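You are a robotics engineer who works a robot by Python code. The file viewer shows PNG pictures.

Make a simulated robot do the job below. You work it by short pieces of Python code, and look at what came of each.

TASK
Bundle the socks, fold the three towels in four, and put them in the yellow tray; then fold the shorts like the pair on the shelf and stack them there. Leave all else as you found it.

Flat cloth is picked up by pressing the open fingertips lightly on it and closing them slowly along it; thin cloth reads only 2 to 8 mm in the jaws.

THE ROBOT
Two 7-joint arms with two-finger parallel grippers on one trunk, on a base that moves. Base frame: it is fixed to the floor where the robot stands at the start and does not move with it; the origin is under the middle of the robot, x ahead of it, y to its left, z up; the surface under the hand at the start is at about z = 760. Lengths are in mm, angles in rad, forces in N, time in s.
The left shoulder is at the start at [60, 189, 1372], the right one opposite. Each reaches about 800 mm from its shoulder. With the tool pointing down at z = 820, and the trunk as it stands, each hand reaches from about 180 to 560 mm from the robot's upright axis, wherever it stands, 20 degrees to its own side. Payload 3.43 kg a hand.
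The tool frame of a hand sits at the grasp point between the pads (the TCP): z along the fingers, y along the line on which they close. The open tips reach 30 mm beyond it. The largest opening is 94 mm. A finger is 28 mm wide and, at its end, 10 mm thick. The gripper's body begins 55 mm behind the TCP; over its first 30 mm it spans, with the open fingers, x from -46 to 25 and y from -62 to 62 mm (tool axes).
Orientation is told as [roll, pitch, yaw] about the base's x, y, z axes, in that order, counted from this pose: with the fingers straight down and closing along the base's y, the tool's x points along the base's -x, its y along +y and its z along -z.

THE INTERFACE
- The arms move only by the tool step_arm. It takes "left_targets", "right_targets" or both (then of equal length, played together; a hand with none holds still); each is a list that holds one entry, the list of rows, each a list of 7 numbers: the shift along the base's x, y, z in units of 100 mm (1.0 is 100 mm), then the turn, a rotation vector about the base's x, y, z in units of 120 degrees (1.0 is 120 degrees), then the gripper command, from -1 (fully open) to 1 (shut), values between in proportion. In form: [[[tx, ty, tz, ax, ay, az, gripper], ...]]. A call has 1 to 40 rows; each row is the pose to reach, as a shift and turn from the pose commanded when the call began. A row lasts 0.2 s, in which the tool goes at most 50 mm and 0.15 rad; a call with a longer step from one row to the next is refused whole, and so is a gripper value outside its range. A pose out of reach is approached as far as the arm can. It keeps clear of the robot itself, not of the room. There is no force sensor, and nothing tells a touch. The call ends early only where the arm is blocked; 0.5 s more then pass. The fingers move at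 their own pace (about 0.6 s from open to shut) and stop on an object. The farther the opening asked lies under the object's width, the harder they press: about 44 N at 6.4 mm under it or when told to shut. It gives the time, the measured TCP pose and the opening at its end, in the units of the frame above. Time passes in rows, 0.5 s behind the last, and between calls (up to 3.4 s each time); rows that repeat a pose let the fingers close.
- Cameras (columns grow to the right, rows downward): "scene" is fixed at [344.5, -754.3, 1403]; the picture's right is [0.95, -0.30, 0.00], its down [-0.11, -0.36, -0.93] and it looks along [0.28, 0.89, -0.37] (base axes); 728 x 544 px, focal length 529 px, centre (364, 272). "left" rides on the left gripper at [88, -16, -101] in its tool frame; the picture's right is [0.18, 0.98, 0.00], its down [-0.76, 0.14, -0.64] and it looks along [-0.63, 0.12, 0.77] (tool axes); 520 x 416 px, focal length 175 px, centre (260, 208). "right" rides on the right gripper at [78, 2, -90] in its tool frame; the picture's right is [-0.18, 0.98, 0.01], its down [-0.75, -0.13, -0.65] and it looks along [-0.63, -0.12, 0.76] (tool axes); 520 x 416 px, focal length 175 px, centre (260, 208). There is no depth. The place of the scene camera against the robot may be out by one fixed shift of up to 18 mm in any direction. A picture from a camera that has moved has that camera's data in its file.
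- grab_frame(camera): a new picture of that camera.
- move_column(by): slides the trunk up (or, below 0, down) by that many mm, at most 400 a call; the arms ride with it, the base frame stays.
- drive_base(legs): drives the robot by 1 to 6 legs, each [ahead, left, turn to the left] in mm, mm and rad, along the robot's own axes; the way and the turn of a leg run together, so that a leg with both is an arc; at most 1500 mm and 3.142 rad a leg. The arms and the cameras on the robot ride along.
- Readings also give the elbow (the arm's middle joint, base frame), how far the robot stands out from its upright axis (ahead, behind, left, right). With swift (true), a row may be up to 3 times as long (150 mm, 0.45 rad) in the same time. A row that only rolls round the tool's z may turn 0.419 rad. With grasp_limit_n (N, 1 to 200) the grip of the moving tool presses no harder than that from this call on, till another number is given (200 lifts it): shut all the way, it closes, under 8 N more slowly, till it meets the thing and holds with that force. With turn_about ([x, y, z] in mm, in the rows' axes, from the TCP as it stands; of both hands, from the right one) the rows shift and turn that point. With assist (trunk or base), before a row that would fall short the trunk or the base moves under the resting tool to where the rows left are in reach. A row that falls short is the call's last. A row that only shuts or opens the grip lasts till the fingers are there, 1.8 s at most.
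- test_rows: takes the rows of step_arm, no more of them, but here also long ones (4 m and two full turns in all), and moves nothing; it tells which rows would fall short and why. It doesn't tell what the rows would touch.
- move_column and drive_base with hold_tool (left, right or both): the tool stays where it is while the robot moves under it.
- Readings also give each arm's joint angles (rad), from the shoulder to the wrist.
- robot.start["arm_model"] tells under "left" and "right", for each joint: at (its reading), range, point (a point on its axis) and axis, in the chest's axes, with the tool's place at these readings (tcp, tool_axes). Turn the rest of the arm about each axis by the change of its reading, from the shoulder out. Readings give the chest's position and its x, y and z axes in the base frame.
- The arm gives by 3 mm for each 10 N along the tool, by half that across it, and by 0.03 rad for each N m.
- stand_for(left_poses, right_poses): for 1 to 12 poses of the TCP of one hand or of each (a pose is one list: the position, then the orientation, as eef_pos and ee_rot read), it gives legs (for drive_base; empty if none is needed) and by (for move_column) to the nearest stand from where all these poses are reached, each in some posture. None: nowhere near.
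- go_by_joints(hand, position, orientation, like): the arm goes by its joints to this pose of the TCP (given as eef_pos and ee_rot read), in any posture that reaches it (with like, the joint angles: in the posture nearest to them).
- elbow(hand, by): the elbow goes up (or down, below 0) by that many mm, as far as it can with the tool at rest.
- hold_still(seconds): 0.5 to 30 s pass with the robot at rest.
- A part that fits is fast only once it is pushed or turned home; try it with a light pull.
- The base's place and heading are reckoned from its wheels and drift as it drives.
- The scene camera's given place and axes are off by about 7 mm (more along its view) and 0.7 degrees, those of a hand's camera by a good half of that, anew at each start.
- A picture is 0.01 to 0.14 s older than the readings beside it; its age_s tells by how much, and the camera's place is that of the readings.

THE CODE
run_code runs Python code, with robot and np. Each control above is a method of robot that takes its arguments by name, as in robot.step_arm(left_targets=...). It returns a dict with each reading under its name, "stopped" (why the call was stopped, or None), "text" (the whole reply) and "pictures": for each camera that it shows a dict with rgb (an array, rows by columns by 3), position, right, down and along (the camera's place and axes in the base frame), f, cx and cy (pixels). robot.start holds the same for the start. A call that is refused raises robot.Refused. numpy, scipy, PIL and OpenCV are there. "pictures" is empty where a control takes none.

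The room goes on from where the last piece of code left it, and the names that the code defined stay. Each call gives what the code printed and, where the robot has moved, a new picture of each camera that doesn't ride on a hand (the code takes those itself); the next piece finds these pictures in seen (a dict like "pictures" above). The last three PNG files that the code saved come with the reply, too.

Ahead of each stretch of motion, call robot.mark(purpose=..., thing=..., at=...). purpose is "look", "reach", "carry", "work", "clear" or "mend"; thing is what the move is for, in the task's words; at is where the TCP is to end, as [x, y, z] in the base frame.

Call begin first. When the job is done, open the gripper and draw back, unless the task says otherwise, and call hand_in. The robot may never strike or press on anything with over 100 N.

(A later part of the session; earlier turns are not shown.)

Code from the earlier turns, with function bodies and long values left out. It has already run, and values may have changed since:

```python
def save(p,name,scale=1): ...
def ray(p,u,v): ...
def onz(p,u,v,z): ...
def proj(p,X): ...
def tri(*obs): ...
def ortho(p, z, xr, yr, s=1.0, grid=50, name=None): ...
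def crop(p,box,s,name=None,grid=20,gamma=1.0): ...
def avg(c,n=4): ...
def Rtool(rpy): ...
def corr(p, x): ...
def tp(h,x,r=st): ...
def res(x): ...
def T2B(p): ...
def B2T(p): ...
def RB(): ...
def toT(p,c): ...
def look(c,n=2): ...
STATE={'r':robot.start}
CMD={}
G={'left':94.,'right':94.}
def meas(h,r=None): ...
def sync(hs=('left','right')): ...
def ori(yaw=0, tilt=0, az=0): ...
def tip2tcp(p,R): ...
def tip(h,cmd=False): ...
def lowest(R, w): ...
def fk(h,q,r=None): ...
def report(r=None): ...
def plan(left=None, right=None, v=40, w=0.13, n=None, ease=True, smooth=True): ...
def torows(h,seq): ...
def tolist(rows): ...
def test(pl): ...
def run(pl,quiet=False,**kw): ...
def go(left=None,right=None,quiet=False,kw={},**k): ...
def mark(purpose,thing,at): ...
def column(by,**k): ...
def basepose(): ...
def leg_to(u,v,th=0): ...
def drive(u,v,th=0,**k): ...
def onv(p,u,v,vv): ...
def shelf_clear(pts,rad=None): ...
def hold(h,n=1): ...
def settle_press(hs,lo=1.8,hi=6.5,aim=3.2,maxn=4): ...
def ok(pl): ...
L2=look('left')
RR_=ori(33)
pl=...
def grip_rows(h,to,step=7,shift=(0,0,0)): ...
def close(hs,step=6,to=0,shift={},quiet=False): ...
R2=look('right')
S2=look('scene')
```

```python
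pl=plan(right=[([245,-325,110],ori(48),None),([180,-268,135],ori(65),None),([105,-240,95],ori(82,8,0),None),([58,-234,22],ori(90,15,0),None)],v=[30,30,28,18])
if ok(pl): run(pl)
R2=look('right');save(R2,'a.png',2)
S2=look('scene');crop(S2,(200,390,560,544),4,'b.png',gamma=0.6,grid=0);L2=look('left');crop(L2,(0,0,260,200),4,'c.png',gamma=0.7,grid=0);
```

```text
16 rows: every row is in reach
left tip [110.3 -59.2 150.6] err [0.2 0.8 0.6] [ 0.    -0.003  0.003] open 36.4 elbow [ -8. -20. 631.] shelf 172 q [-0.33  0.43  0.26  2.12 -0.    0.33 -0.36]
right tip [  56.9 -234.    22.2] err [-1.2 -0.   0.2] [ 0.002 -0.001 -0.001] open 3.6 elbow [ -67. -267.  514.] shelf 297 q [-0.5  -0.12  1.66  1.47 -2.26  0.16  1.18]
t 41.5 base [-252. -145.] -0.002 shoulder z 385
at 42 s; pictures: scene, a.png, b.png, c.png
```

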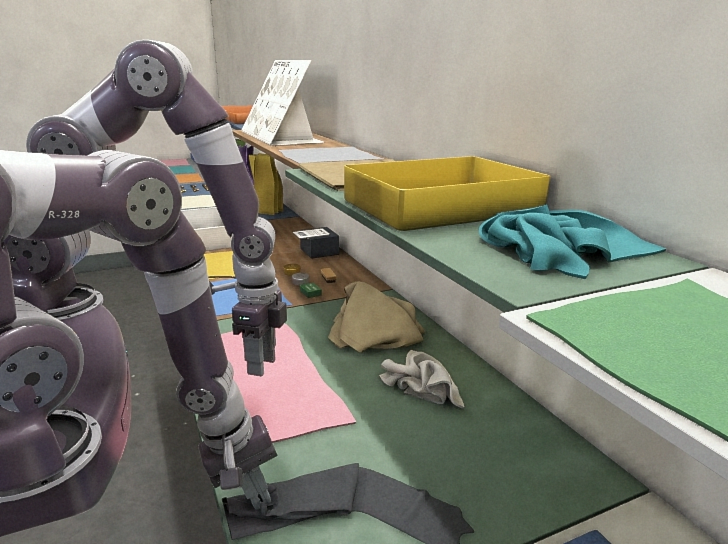

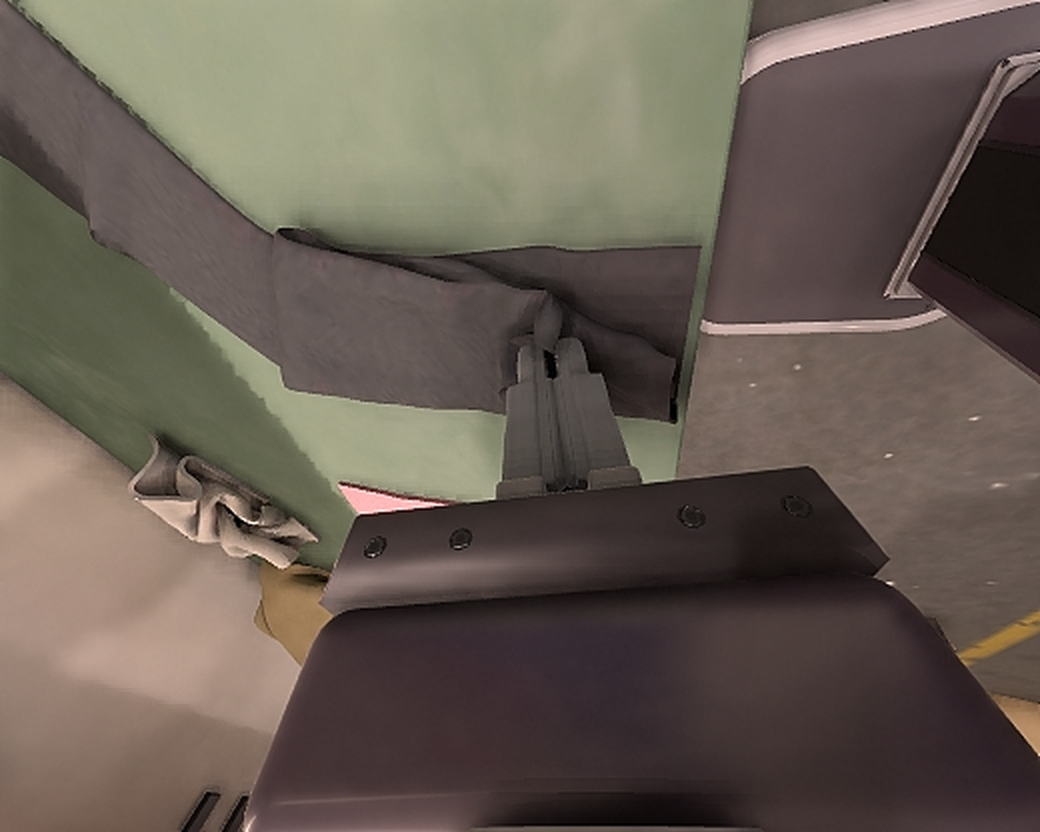

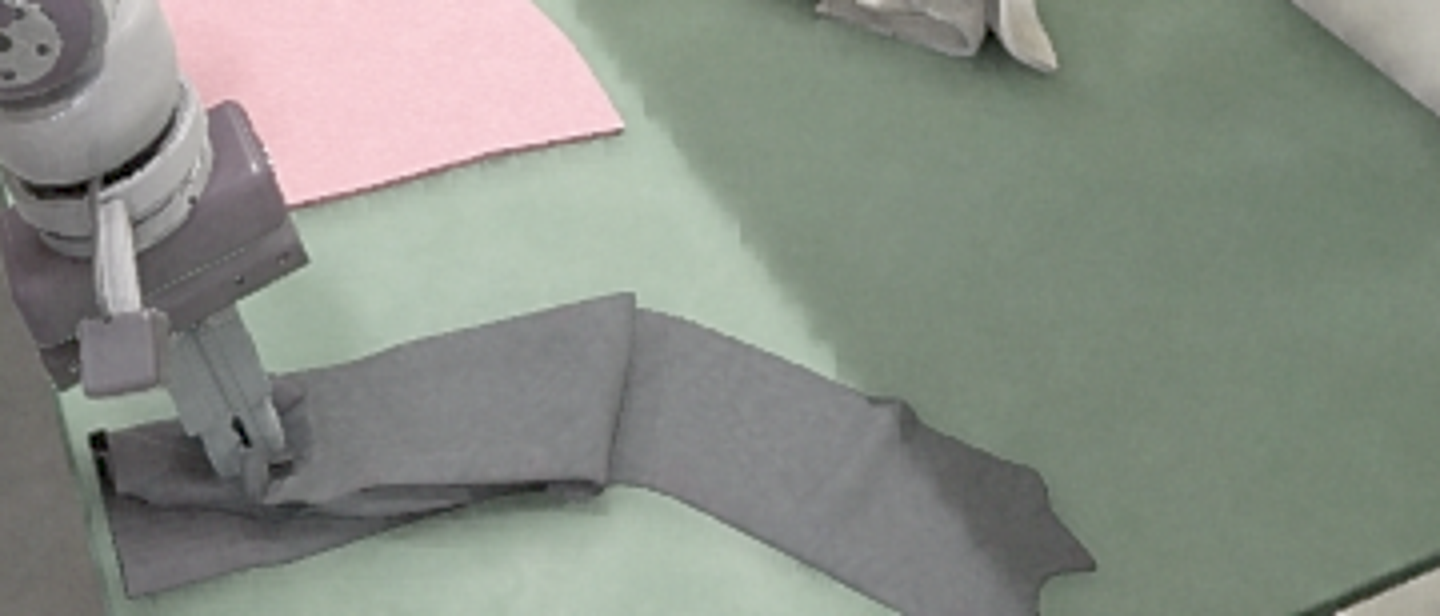

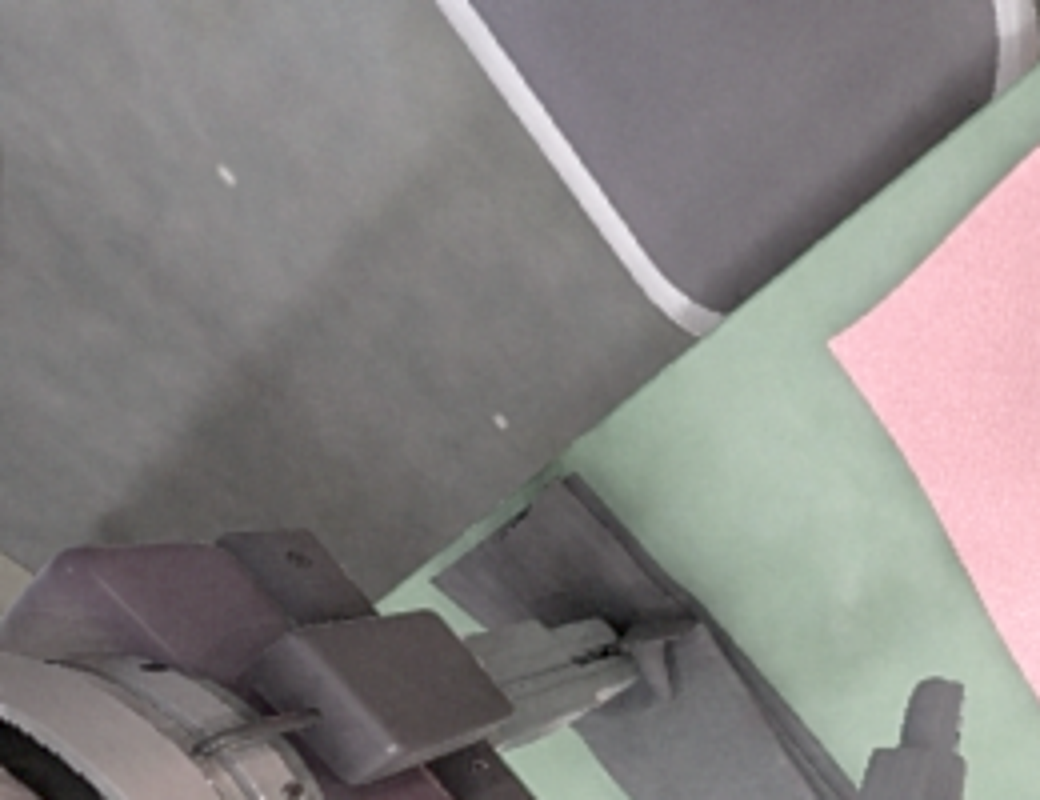

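```python
print(onz(S2,473.75,532.5,3).round(),onz(S2,200+1035/4,390+467/4,3).round())
mark('clear','socks',[60,-234,90])
run({'right':grip_rows('right',28,13)},quiet=True)
mark('reach','toe of the lower sock',[296,-385,60])
pl=plan(right=[([52,-234,65],None,None),([200,-320,80],ori(50),32),([296,-385,32],ori(33),32)],v=[25,40,30])
if ok(pl): run(pl)
R2=look('right');save(R2,'a.png',2)
S2=look('scene');crop(S2,(200,390,560,544),4,'b.png',gamma=0.6,grid=0);ortho(R2,3,(150,400),(-480,-250),3,name='c.png');
```

```text
[ 331. -407.    3.] [ 339. -357.    3.]
14 rows: right hand would fall short: row 7 (row 7: the arm can't take that pose from this posture; short by 7.0 mm and 0.017 rad; another posture of the arm reaches the last pose; with assist the robot looks for a place from which the rows are in reach)
at 48 s; pictures: scene, a.png, b.png, c.png
```

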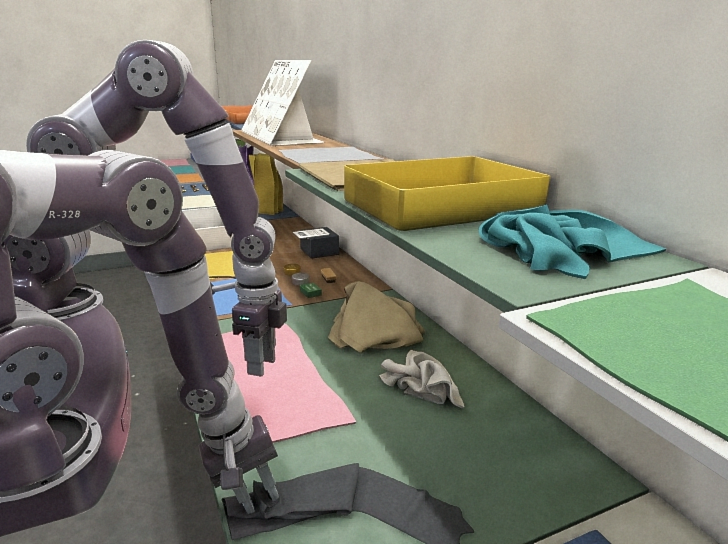

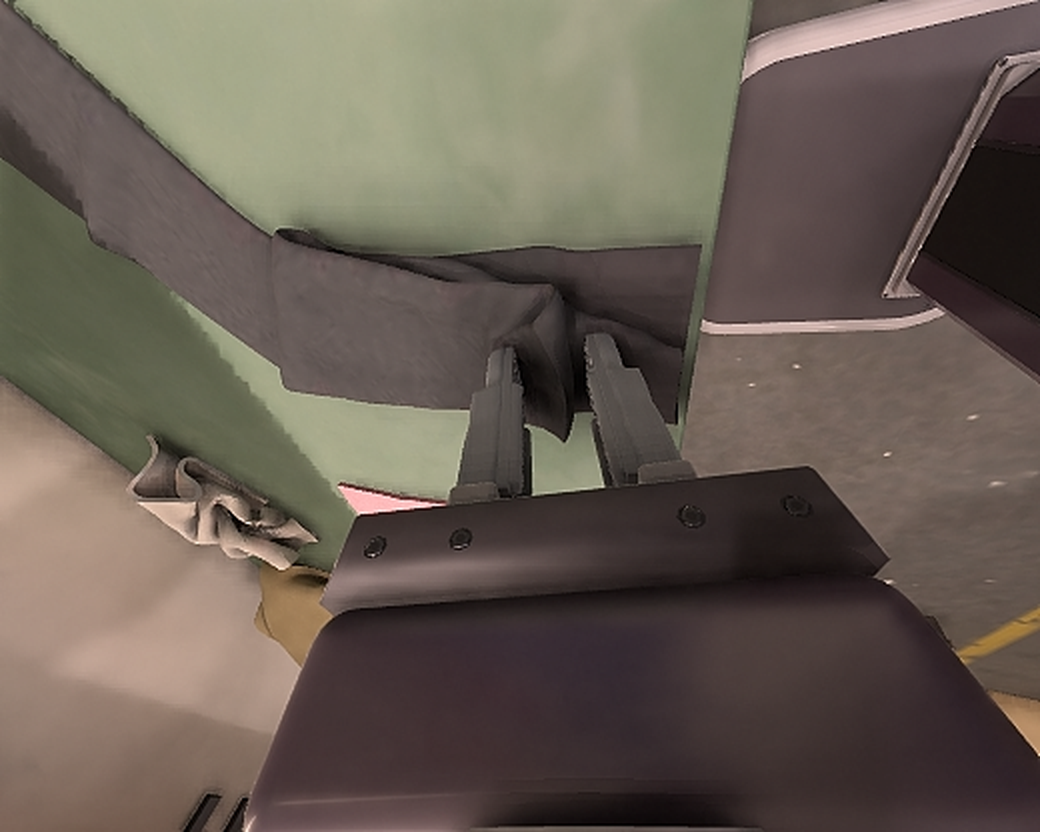

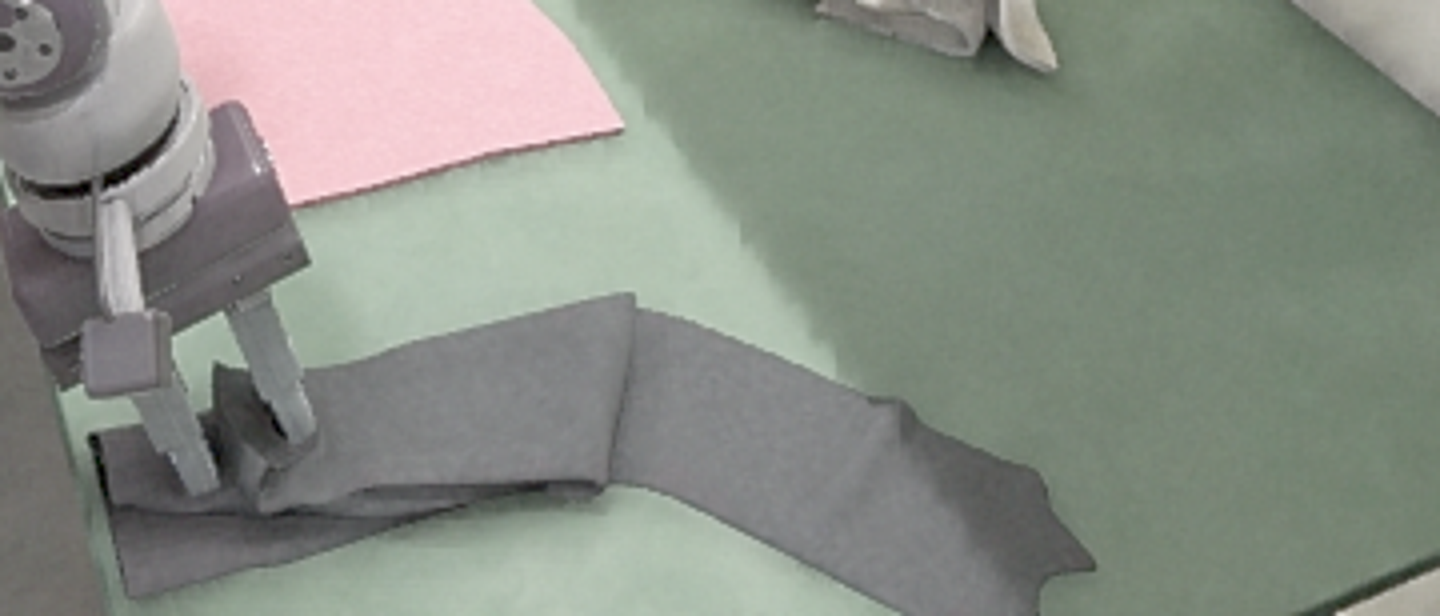

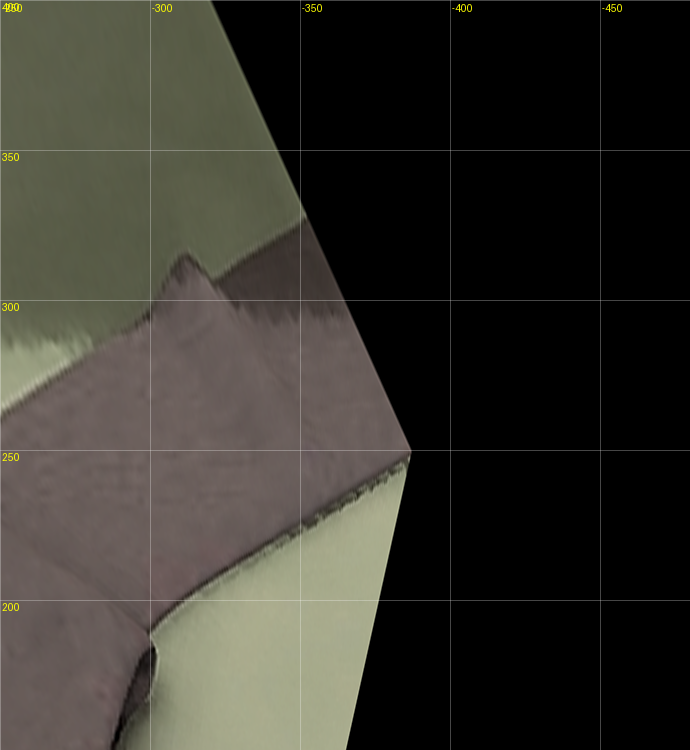

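```python
pl=plan(right=[([56,-234,62],ori(85,12,-30),None),([120,-275,85],ori(65,9,-70),32),([215,-335,75],ori(45,5,-80),32),([296,-385,32],ori(33),32)],v=[25,40,40,30])
if ok(pl):
    run(pl)
    R2=look('right');save(R2,'a.png',2)
    S2=look('scene');crop(S2,(200,390,560,544),4,'b.png',gamma=0.6,grid=0);ortho(R2,3,(150,400),(-480,-250),3,name='c.png');
```

```text
13 rows: every row is in reach
left tip [110.3 -59.6 150.5] err [0.2 0.4 0.5] [ 0.    -0.003  0.003] open 36.4 elbow [ -7. -20. 631.] shelf 172 q [-0.33  0.43  0.26  2.12 -0.    0.33 -0.36]
right tip [ 295.  -385.6   31.8] err [-0.9 -0.6 -0.2] [0.001 0.003 0.003] open 32.2 elbow [ 116. -367.  475.] shelf 38 q [ 0.1   1.32 -0.28  1.51  0.    0.59 -0.68]
t 50.6 base [-252. -145.] -0.002 shoulder z 385
at 51 s; pictures: scene, a.png, b.png, c.png
```

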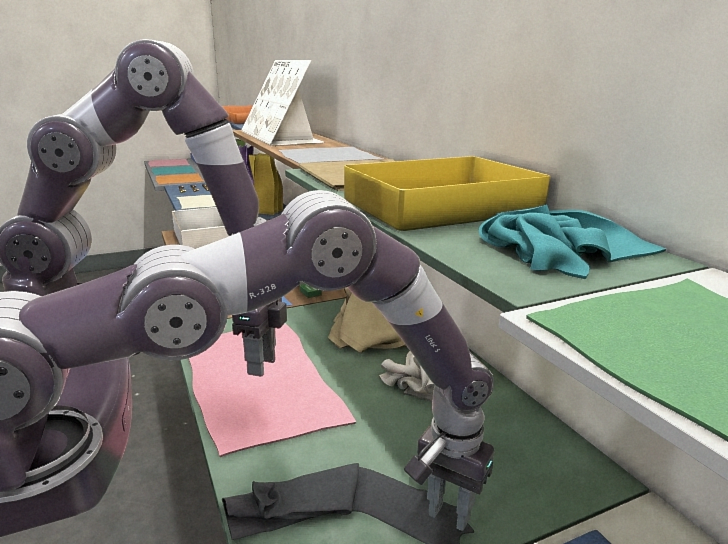

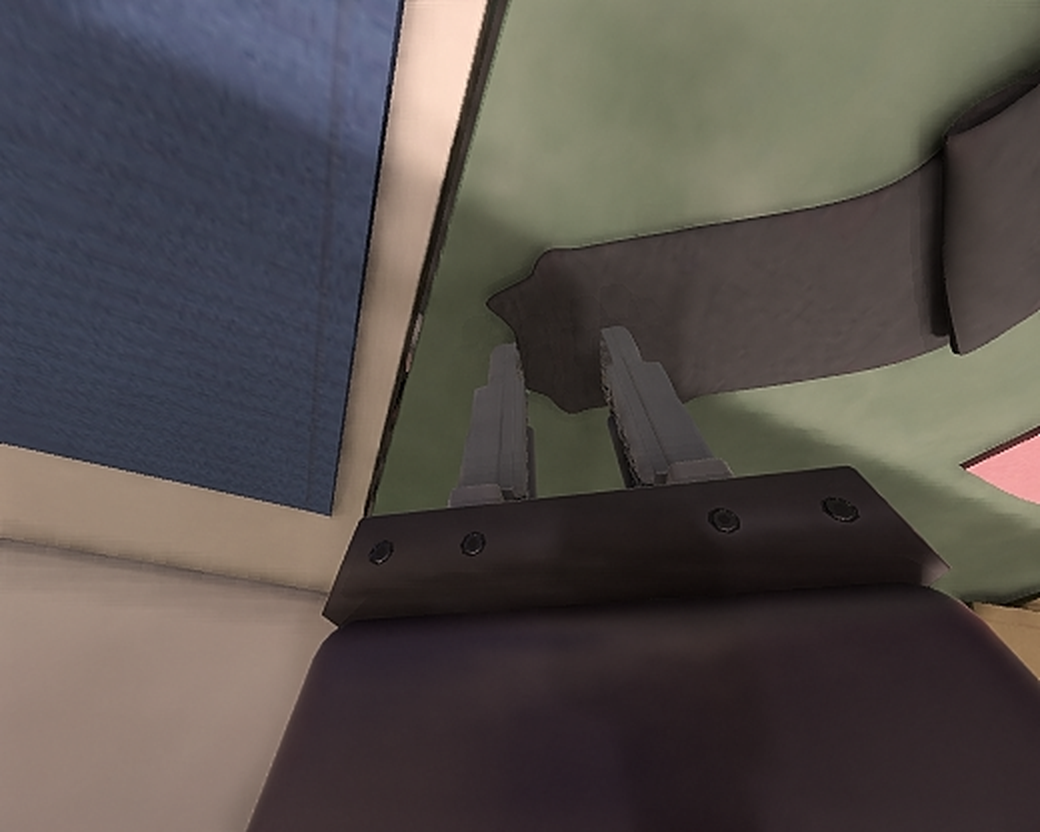

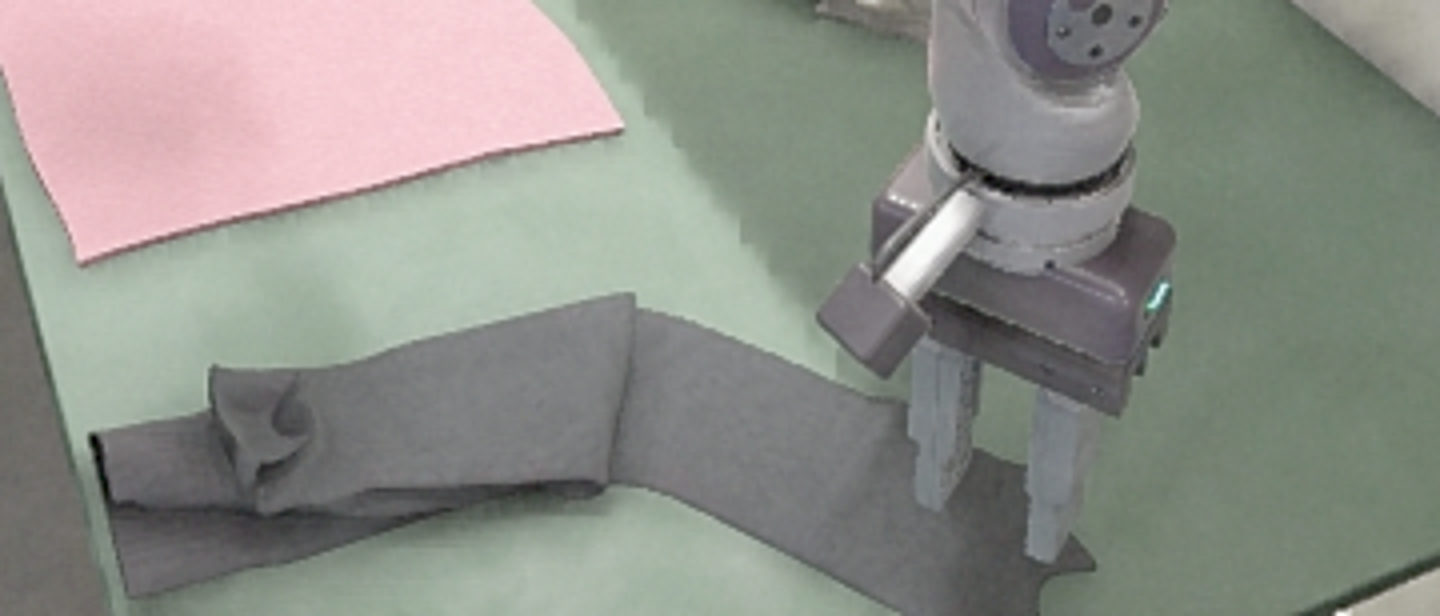

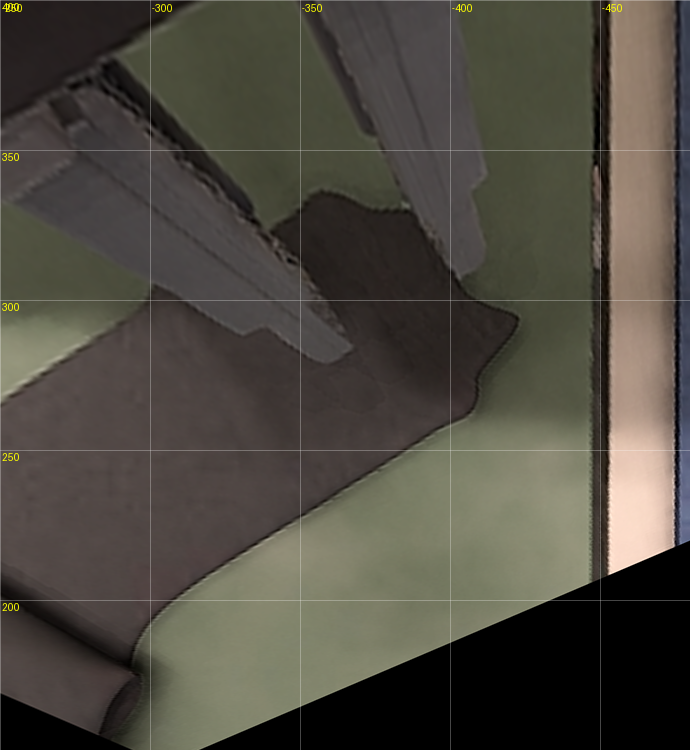

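```python
mark('reach','toe of the lower sock',[298,-377,30])
go(right=[([298,-378,16],None,None),([298,-378,-0.3],None,None)],v=[15,10],quiet=True)
settle_press(['right'])
close(['right'],shift={'right':(-3,5,0)})
assert STATE['r']['right_opening']>1.2
mark('work','socks',[55,-236,60])
pl=plan(right=[([280,-362,50],ori(38),None),([243,-322,112],ori(48),None),([180,-270,138],ori(65),None),([105,-244,100],ori(82),None),([56,-238,30],ori(90,3,-40),None)],v=[22,30,30,28,18])
if ok(pl): run(pl)
R2=look('right');save(R2,'a.png',2)
S2=look('scene');crop(S2,(200,390,560,544),4,'b.png',gamma=0.6,grid=0);
```

```text
pressed: {'right': (np.float64(4.1), np.float64(4.4))}
left tip [110.1 -59.6 150.3] err [-0.   0.4  0.3] [ 0.    -0.003  0.003] open 36.4 elbow [ -8. -20. 630.] shelf 173 q [-0.33  0.43  0.26  2.12 -0.    0.33 -0.36]
right tip [ 296.9 -374.7    4.2] err [ 1.7 -1.8  4.5] [ 0.    -0.004 -0.002] open 3.4 elbow [ 122. -361.  452.] shelf 49 q [ 0.08  1.38 -0.26  1.46  0.    0.55 -0.66]
t 53.5 base [-252. -145.] -0.002 shoulder z 385
18 rows: every row is in reach
left tip [110.1 -59.2 150.2] err [0.  0.8 0.2] [-0.001 -0.002  0.005] open 36.4 elbow [ -6. -21. 631.] shelf 173 q [-0.33  0.5   0.12  2.2  -0.    0.32 -0.36]
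right tip [  55.4 -238.5   30. ] err [-0.8 -0.5  0. ] [ 0.003 -0.004 -0.007] open 3.4 elbow [   0. -250.  534.] shelf 240 q [-0.42  0.3   1.05  1.74  1.88 -0.05 -3.03]
t 58.7 base [-252. -145.] -0.002 shoulder z 382
at 59 s; pictures: scene, a.png, b.png
```

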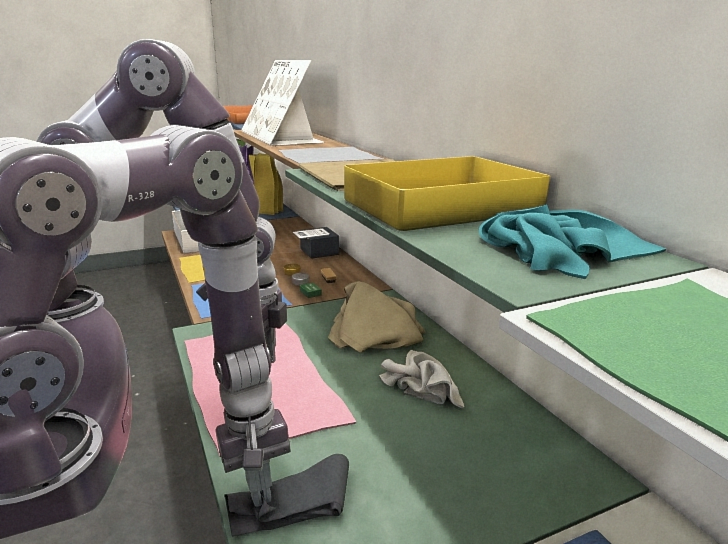

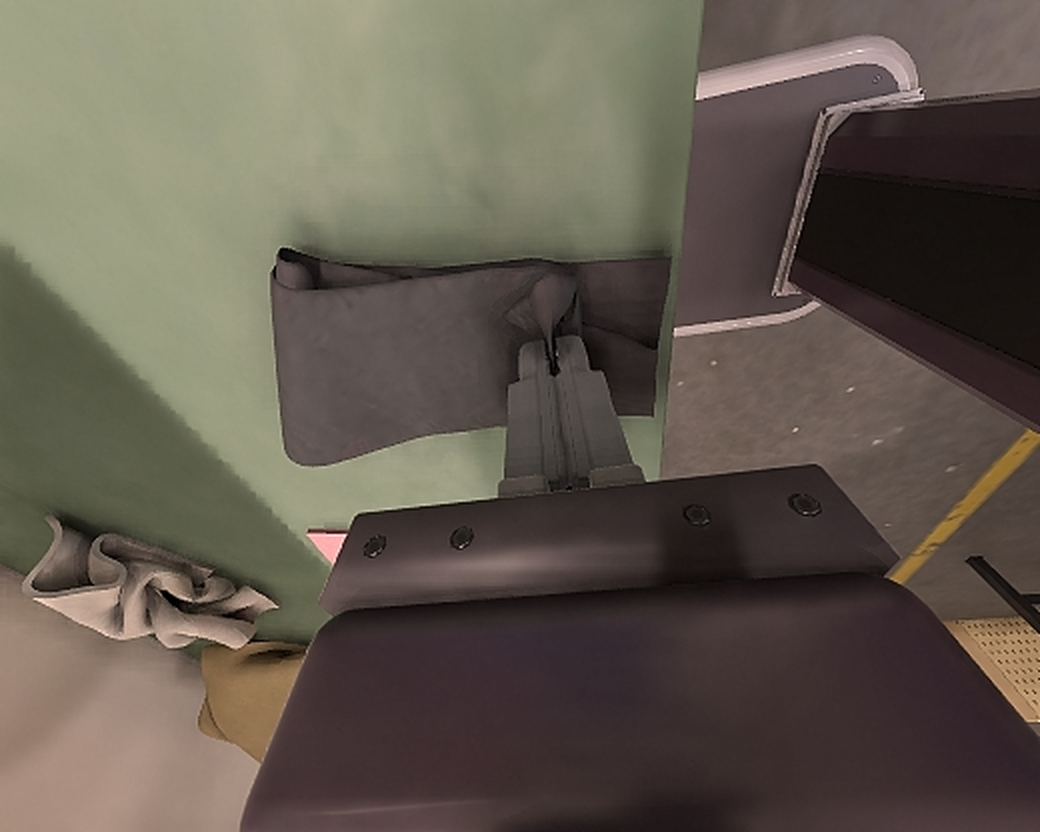

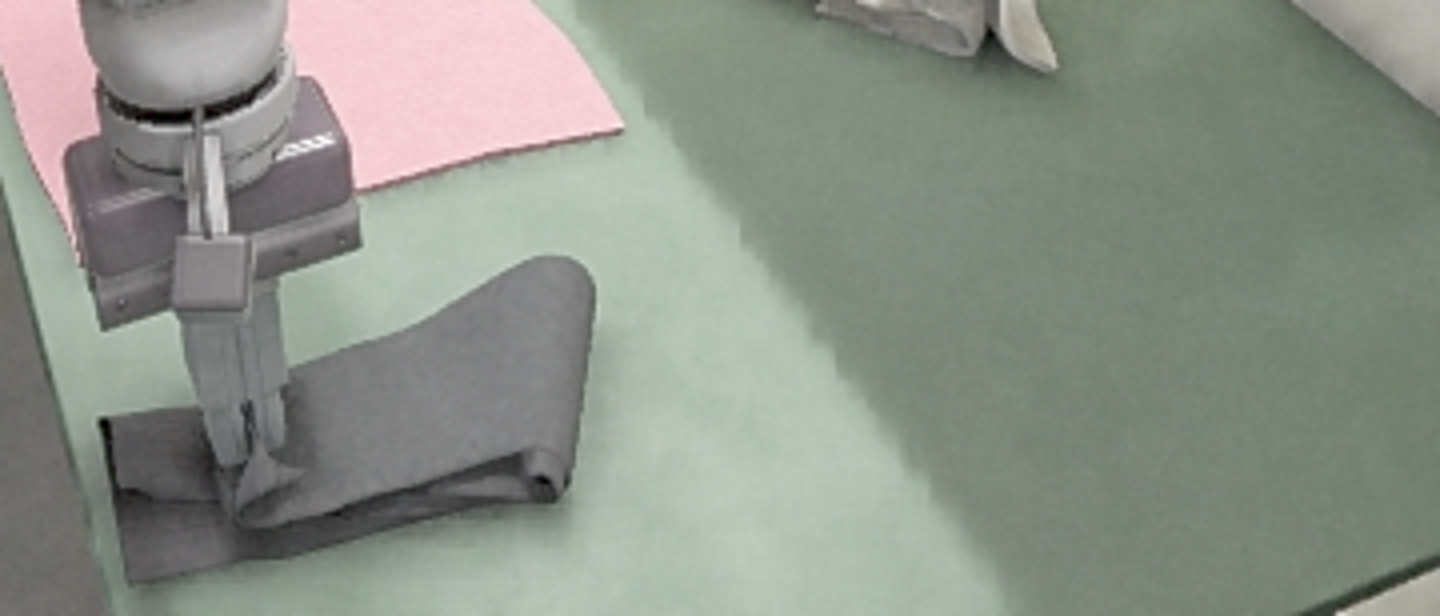

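```python
mark('clear','socks',[56,-238,100])
run({'right':grip_rows('right',26,13)},quiet=True)
mark('reach','heel end of the socks',[180,-235,100])
for name,ks in [('a',[([54,-238,72],ori(86,2,-40),None),([120,-238,90],ori(76),50),([175,-236,72],ori(70),60)]),
                ('b',[([54,-238,72],ori(86,4,-70),None),([120,-238,90],ori(76,4,-120),50),([175,-236,72],ori(70),60)])]:
    pl=plan(right=ks,v=25)
    if ok(pl): run(pl);break
R2=look('right');save(R2,'a.png',2)
S2=look('scene');crop(S2,(200,390,400,544),6,'b.png',gamma=0.6,grid=0);ortho(R2,12,(-20,300),(-350,-130),3,name='c.png');
```

```text
9 rows: right hand would fall short: row 5, 6, 7, 8, 9 (row 5: the arm can't take that pose from this posture; short by 26.0 mm and 0.052 rad; another posture of the arm reaches the last pose; with assist the robot looks for a place from which the rows are in reach)
9 rows: right hand would fall short: row 5, 6, 7, 8, 9 (row 5: joint 7 at its end (1 is at the shoulder); short by 32.0 mm and 0.07 rad; another posture of the arm reaches the last pose; with assist the robot looks for a place from which the rows are in reach)
at 60 s; pictures: scene, a.png, b.png, c.png
```

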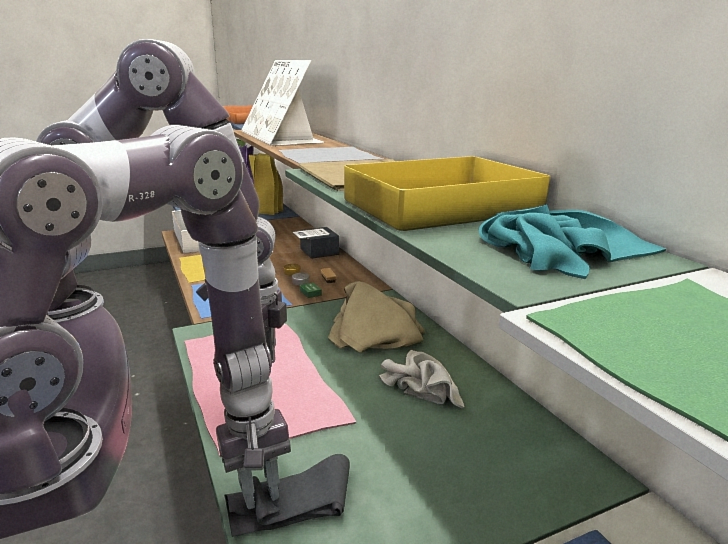

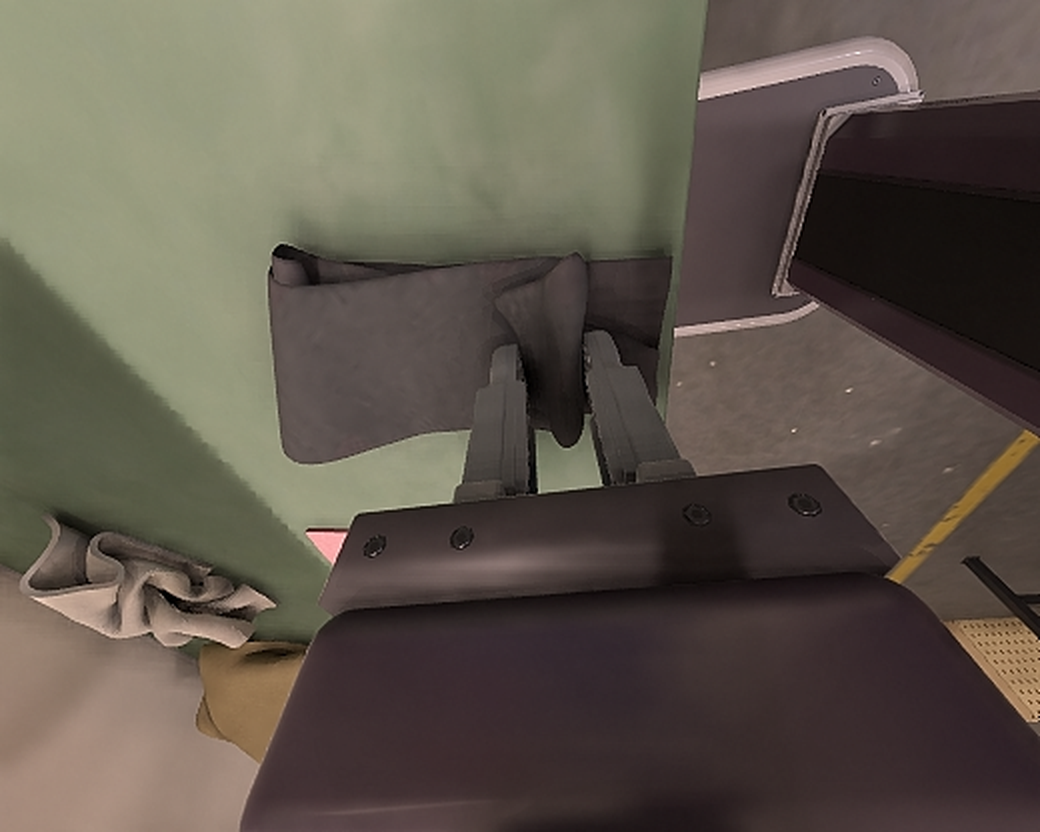

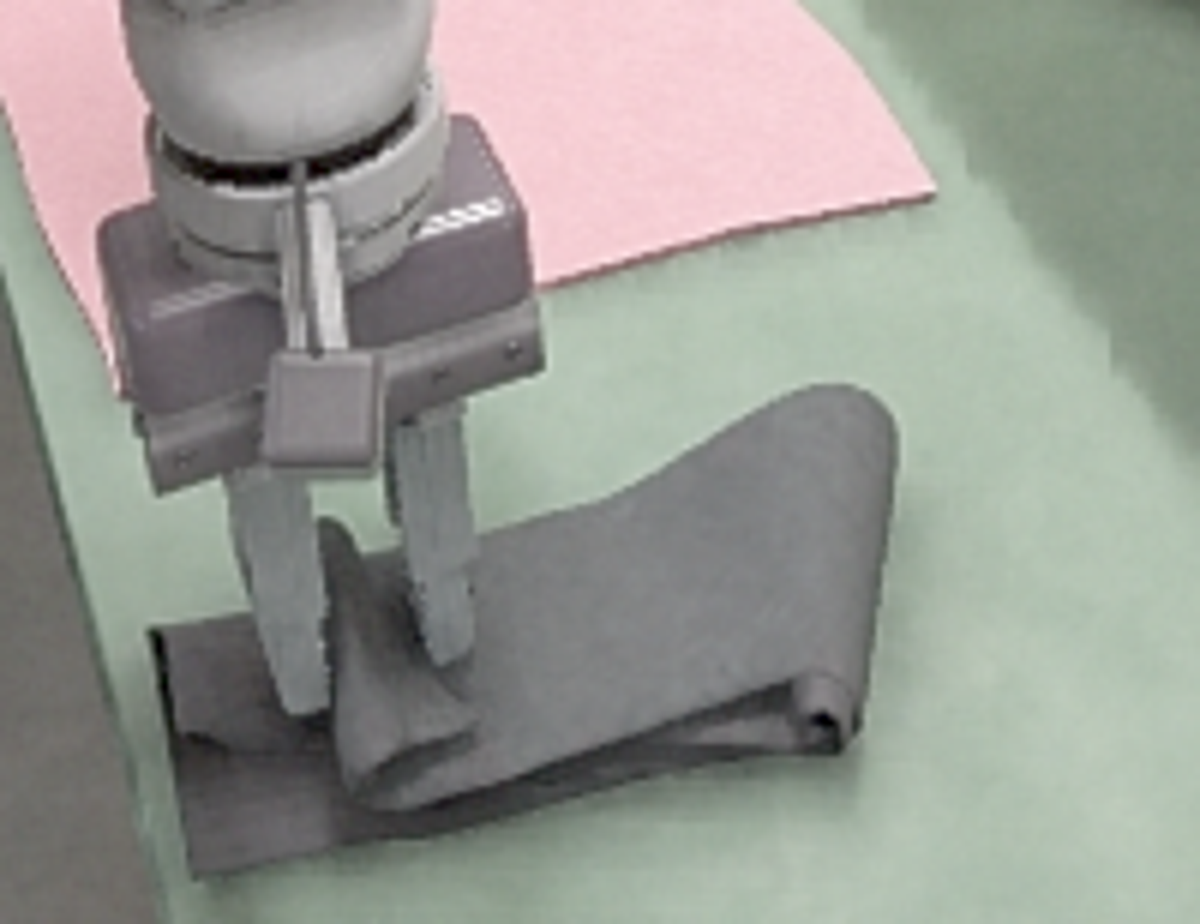

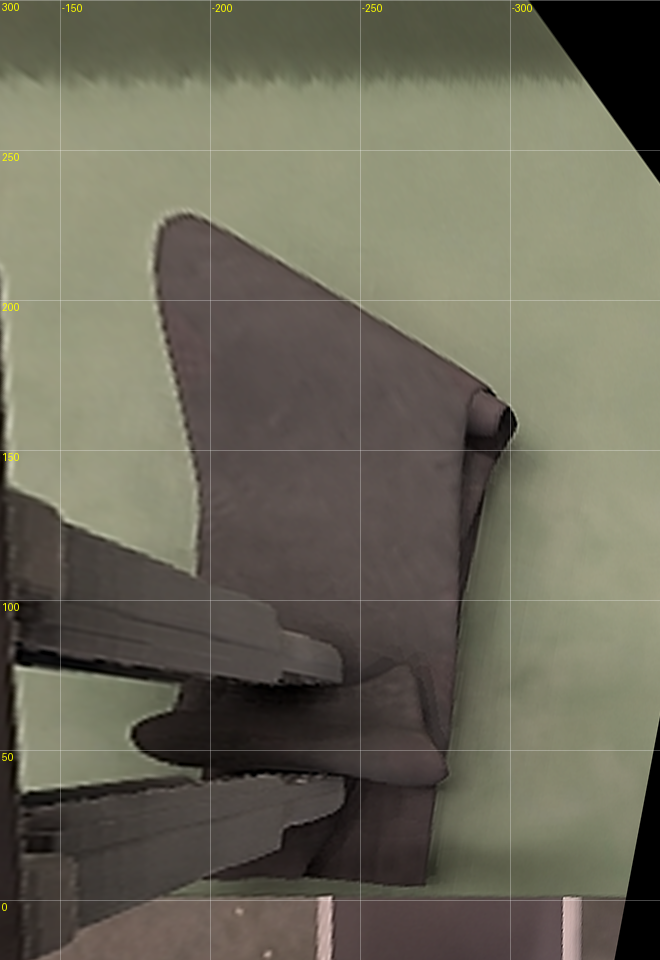

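```python
for name,ks in [('a',[([54,-238,72],ori(86,3,115),None),([115,-238,90],ori(74,6,115),50),([178,-238,70],ori(62),60)]),
                ('b',[([54,-238,72],ori(84,5,115),None),([115,-238,90],ori(72,10,115),50),([178,-238,70],ori(62),60)])]:
    pl=plan(right=ks,v=20)
    if ok(pl): run(pl);break
R2=look('right');save(R2,'a.png',2)
S2=look('scene');crop(S2,(200,390,400,544),6,'b.png',gamma=0.6,grid=0);ortho(R2,12,(-20,300),(-350,-130),3,name='c.png');
```

```text
11 rows: every row is in reach
left tip [110.4 -59.6 150.1] err [0.3 0.4 0.1] [ 0.    -0.003  0.005] open 36.4 elbow [ -5. -21. 632.] shelf 172 q [-0.33  0.5   0.12  2.2  -0.    0.32 -0.36]
right tip [ 177.9 -238.2   69.8] err [-0.1 -0.3 -0.2] [ 0.006  0.    -0.004] open 59.8 elbow [  71. -266.  556.] shelf 118 q [-0.26  1.01 -0.23  2.08  0.02  0.28 -0.84]
t 62.4 base [-252. -145.] -0.002 shoulder z 383
at 62 s; pictures: scene, a.png, b.png, c.png
```

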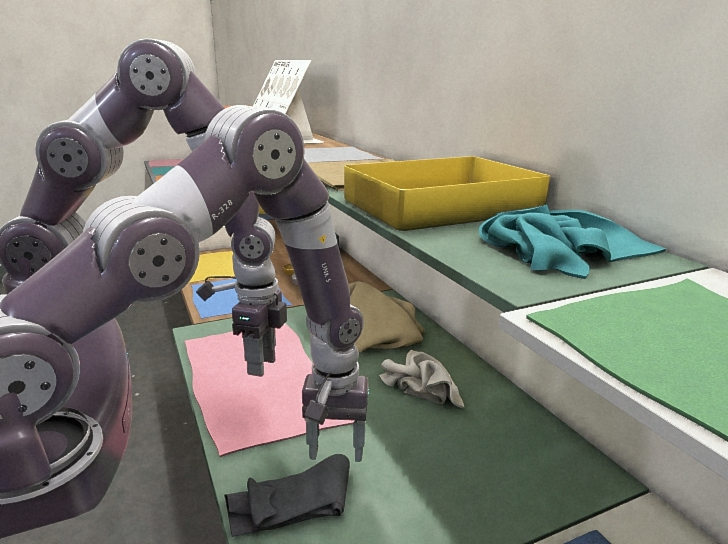

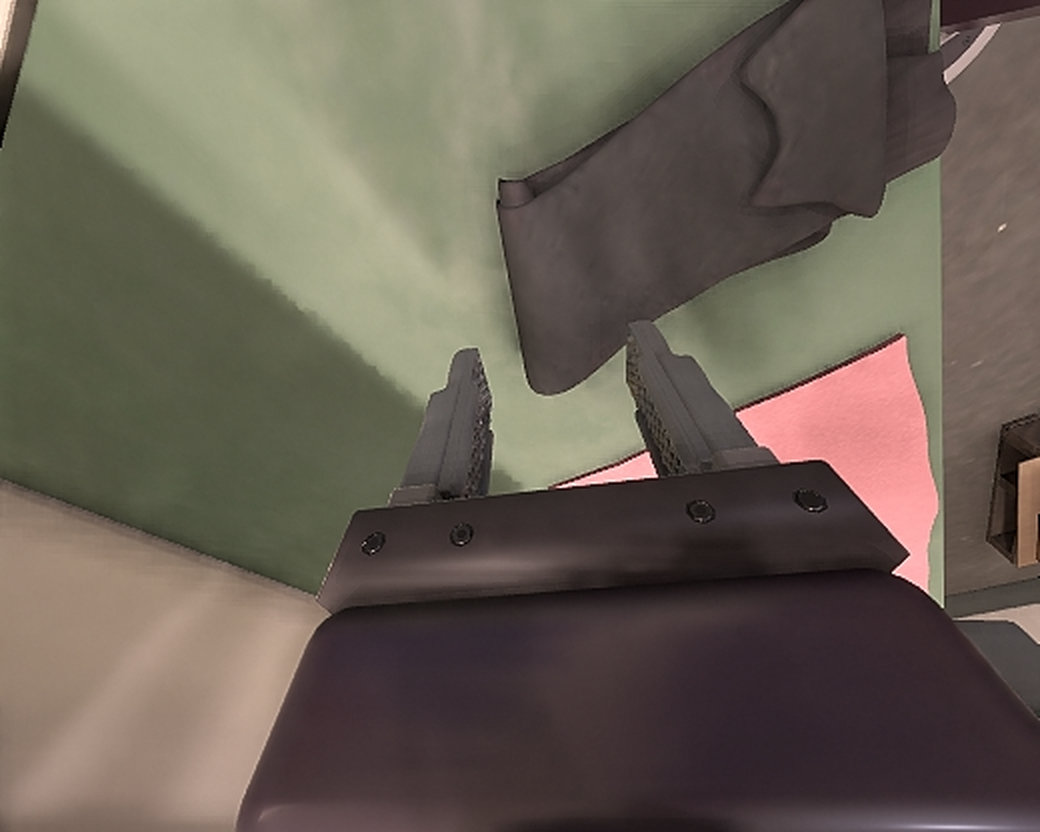

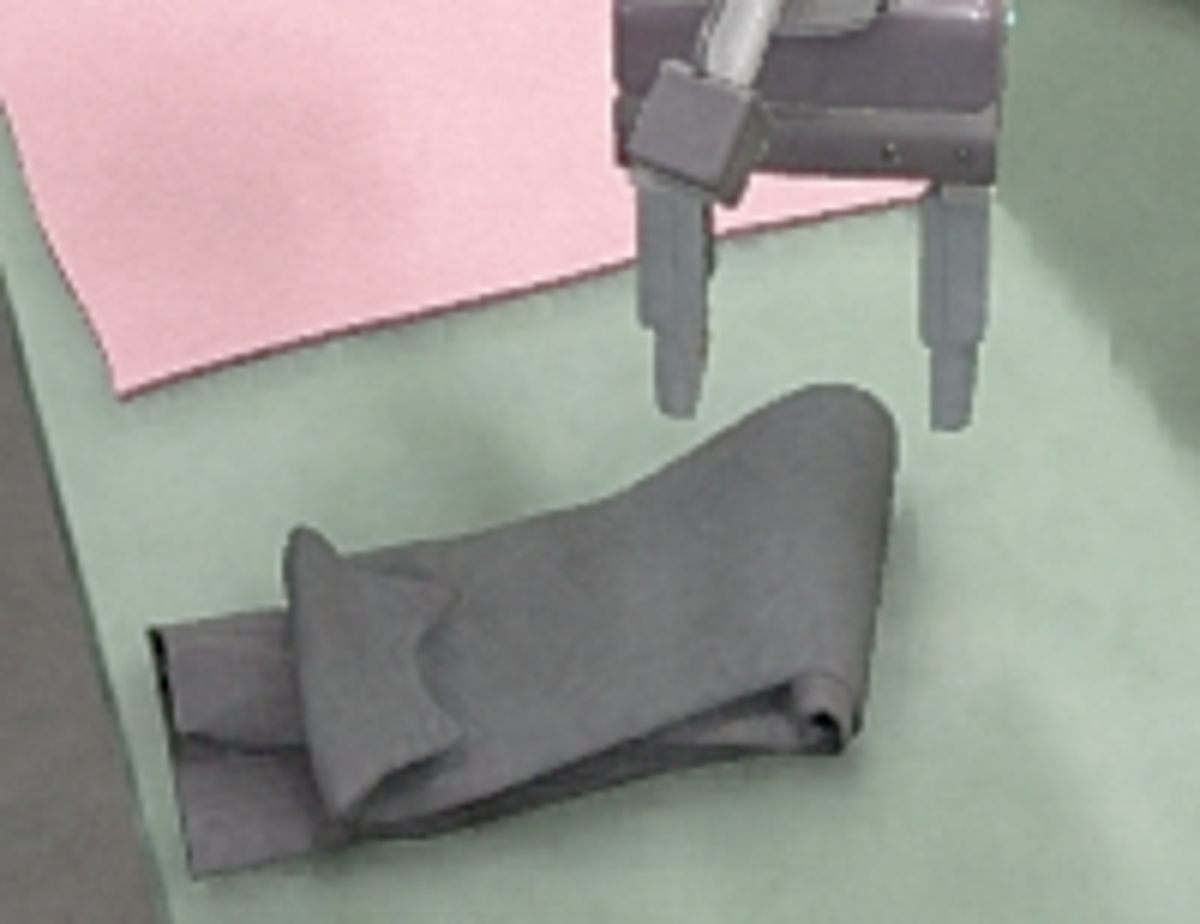

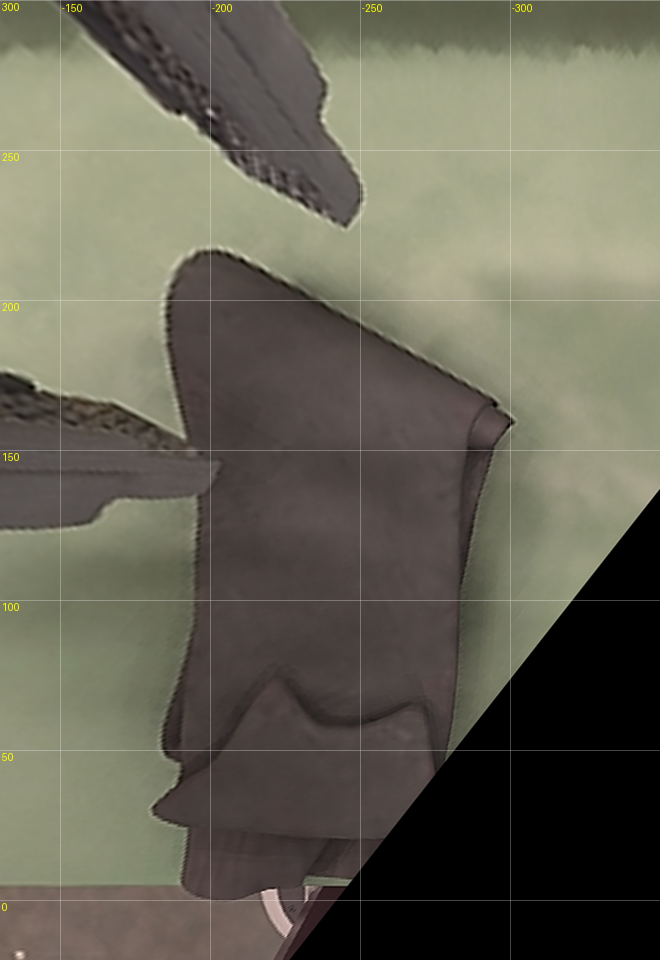

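```python
mark('reach','heel end of the socks',[176,-238,35])
Rg=ori(64,8,154)
go(right=[([177,-238,35],Rg,60),([177,-238,2.5],None,None)],v=[20,12],quiet=True)
settle_press(['right'],lo=2.5,hi=7.5,aim=5)
close(['right'],shift={'right':(-6,3,-1.5)},step=8)
mark('work','socks',[278,-283,55])
pl=plan(right=[([190,-243,22],None,None),([278,-283,26],ori(60,5,150),None)],v=[15,22])
if ok(pl): run(pl)
R2=look('right');save(R2,'a.png',2)
S2=look('scene');crop(S2,(240,390,460,544),6,'b.png',gamma=0.6,grid=0);ortho(S2,12,(-20,340),(-380,-130),3,name='c.png');
```

```text
pressed: {'right': (np.float64(7.7), np.float64(5.2))}
left tip [109.8 -59.6 150.2] err [-0.2  0.5  0.2] [-0.001 -0.002  0.005] open 36.4 elbow [ -5. -21. 631.] shelf 173 q [-0.33  0.5   0.12  2.2  -0.    0.32 -0.36]
right tip [ 172.6 -234.3    7.9] err [1.6 0.6 6.9] [0.001 0.003 0.001] open 9.4 elbow [ 102. -270.  495.] shelf 106 q [-0.22  1.21 -0.2   1.88  0.25  0.37 -1.14]
t 67.5 base [-252. -145.] -0.002 shoulder z 383
8 rows: every row is in reach
left tip [110.2 -60.  150.3] err [0.1 0.  0.3] [ 0.    -0.003  0.005] open 36.4 elbow [ -4. -21. 632.] shelf 172 q [-0.33  0.5   0.12  2.2  -0.    0.32 -0.36]
right tip [ 278.2 -283.1   25.9] err [ 0.3 -0.1 -0.1] [0.001 0.002 0.   ] open 9.1 elbow [ 118. -309.  469.] shelf 41 q [-0.09  1.33 -0.27  1.51  0.08  0.65 -1.03]
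t 69.5 base [-252. -145.] -0.002 shoulder z 383
at 70 s; pictures: scene, a.png, b.png, c.png
```

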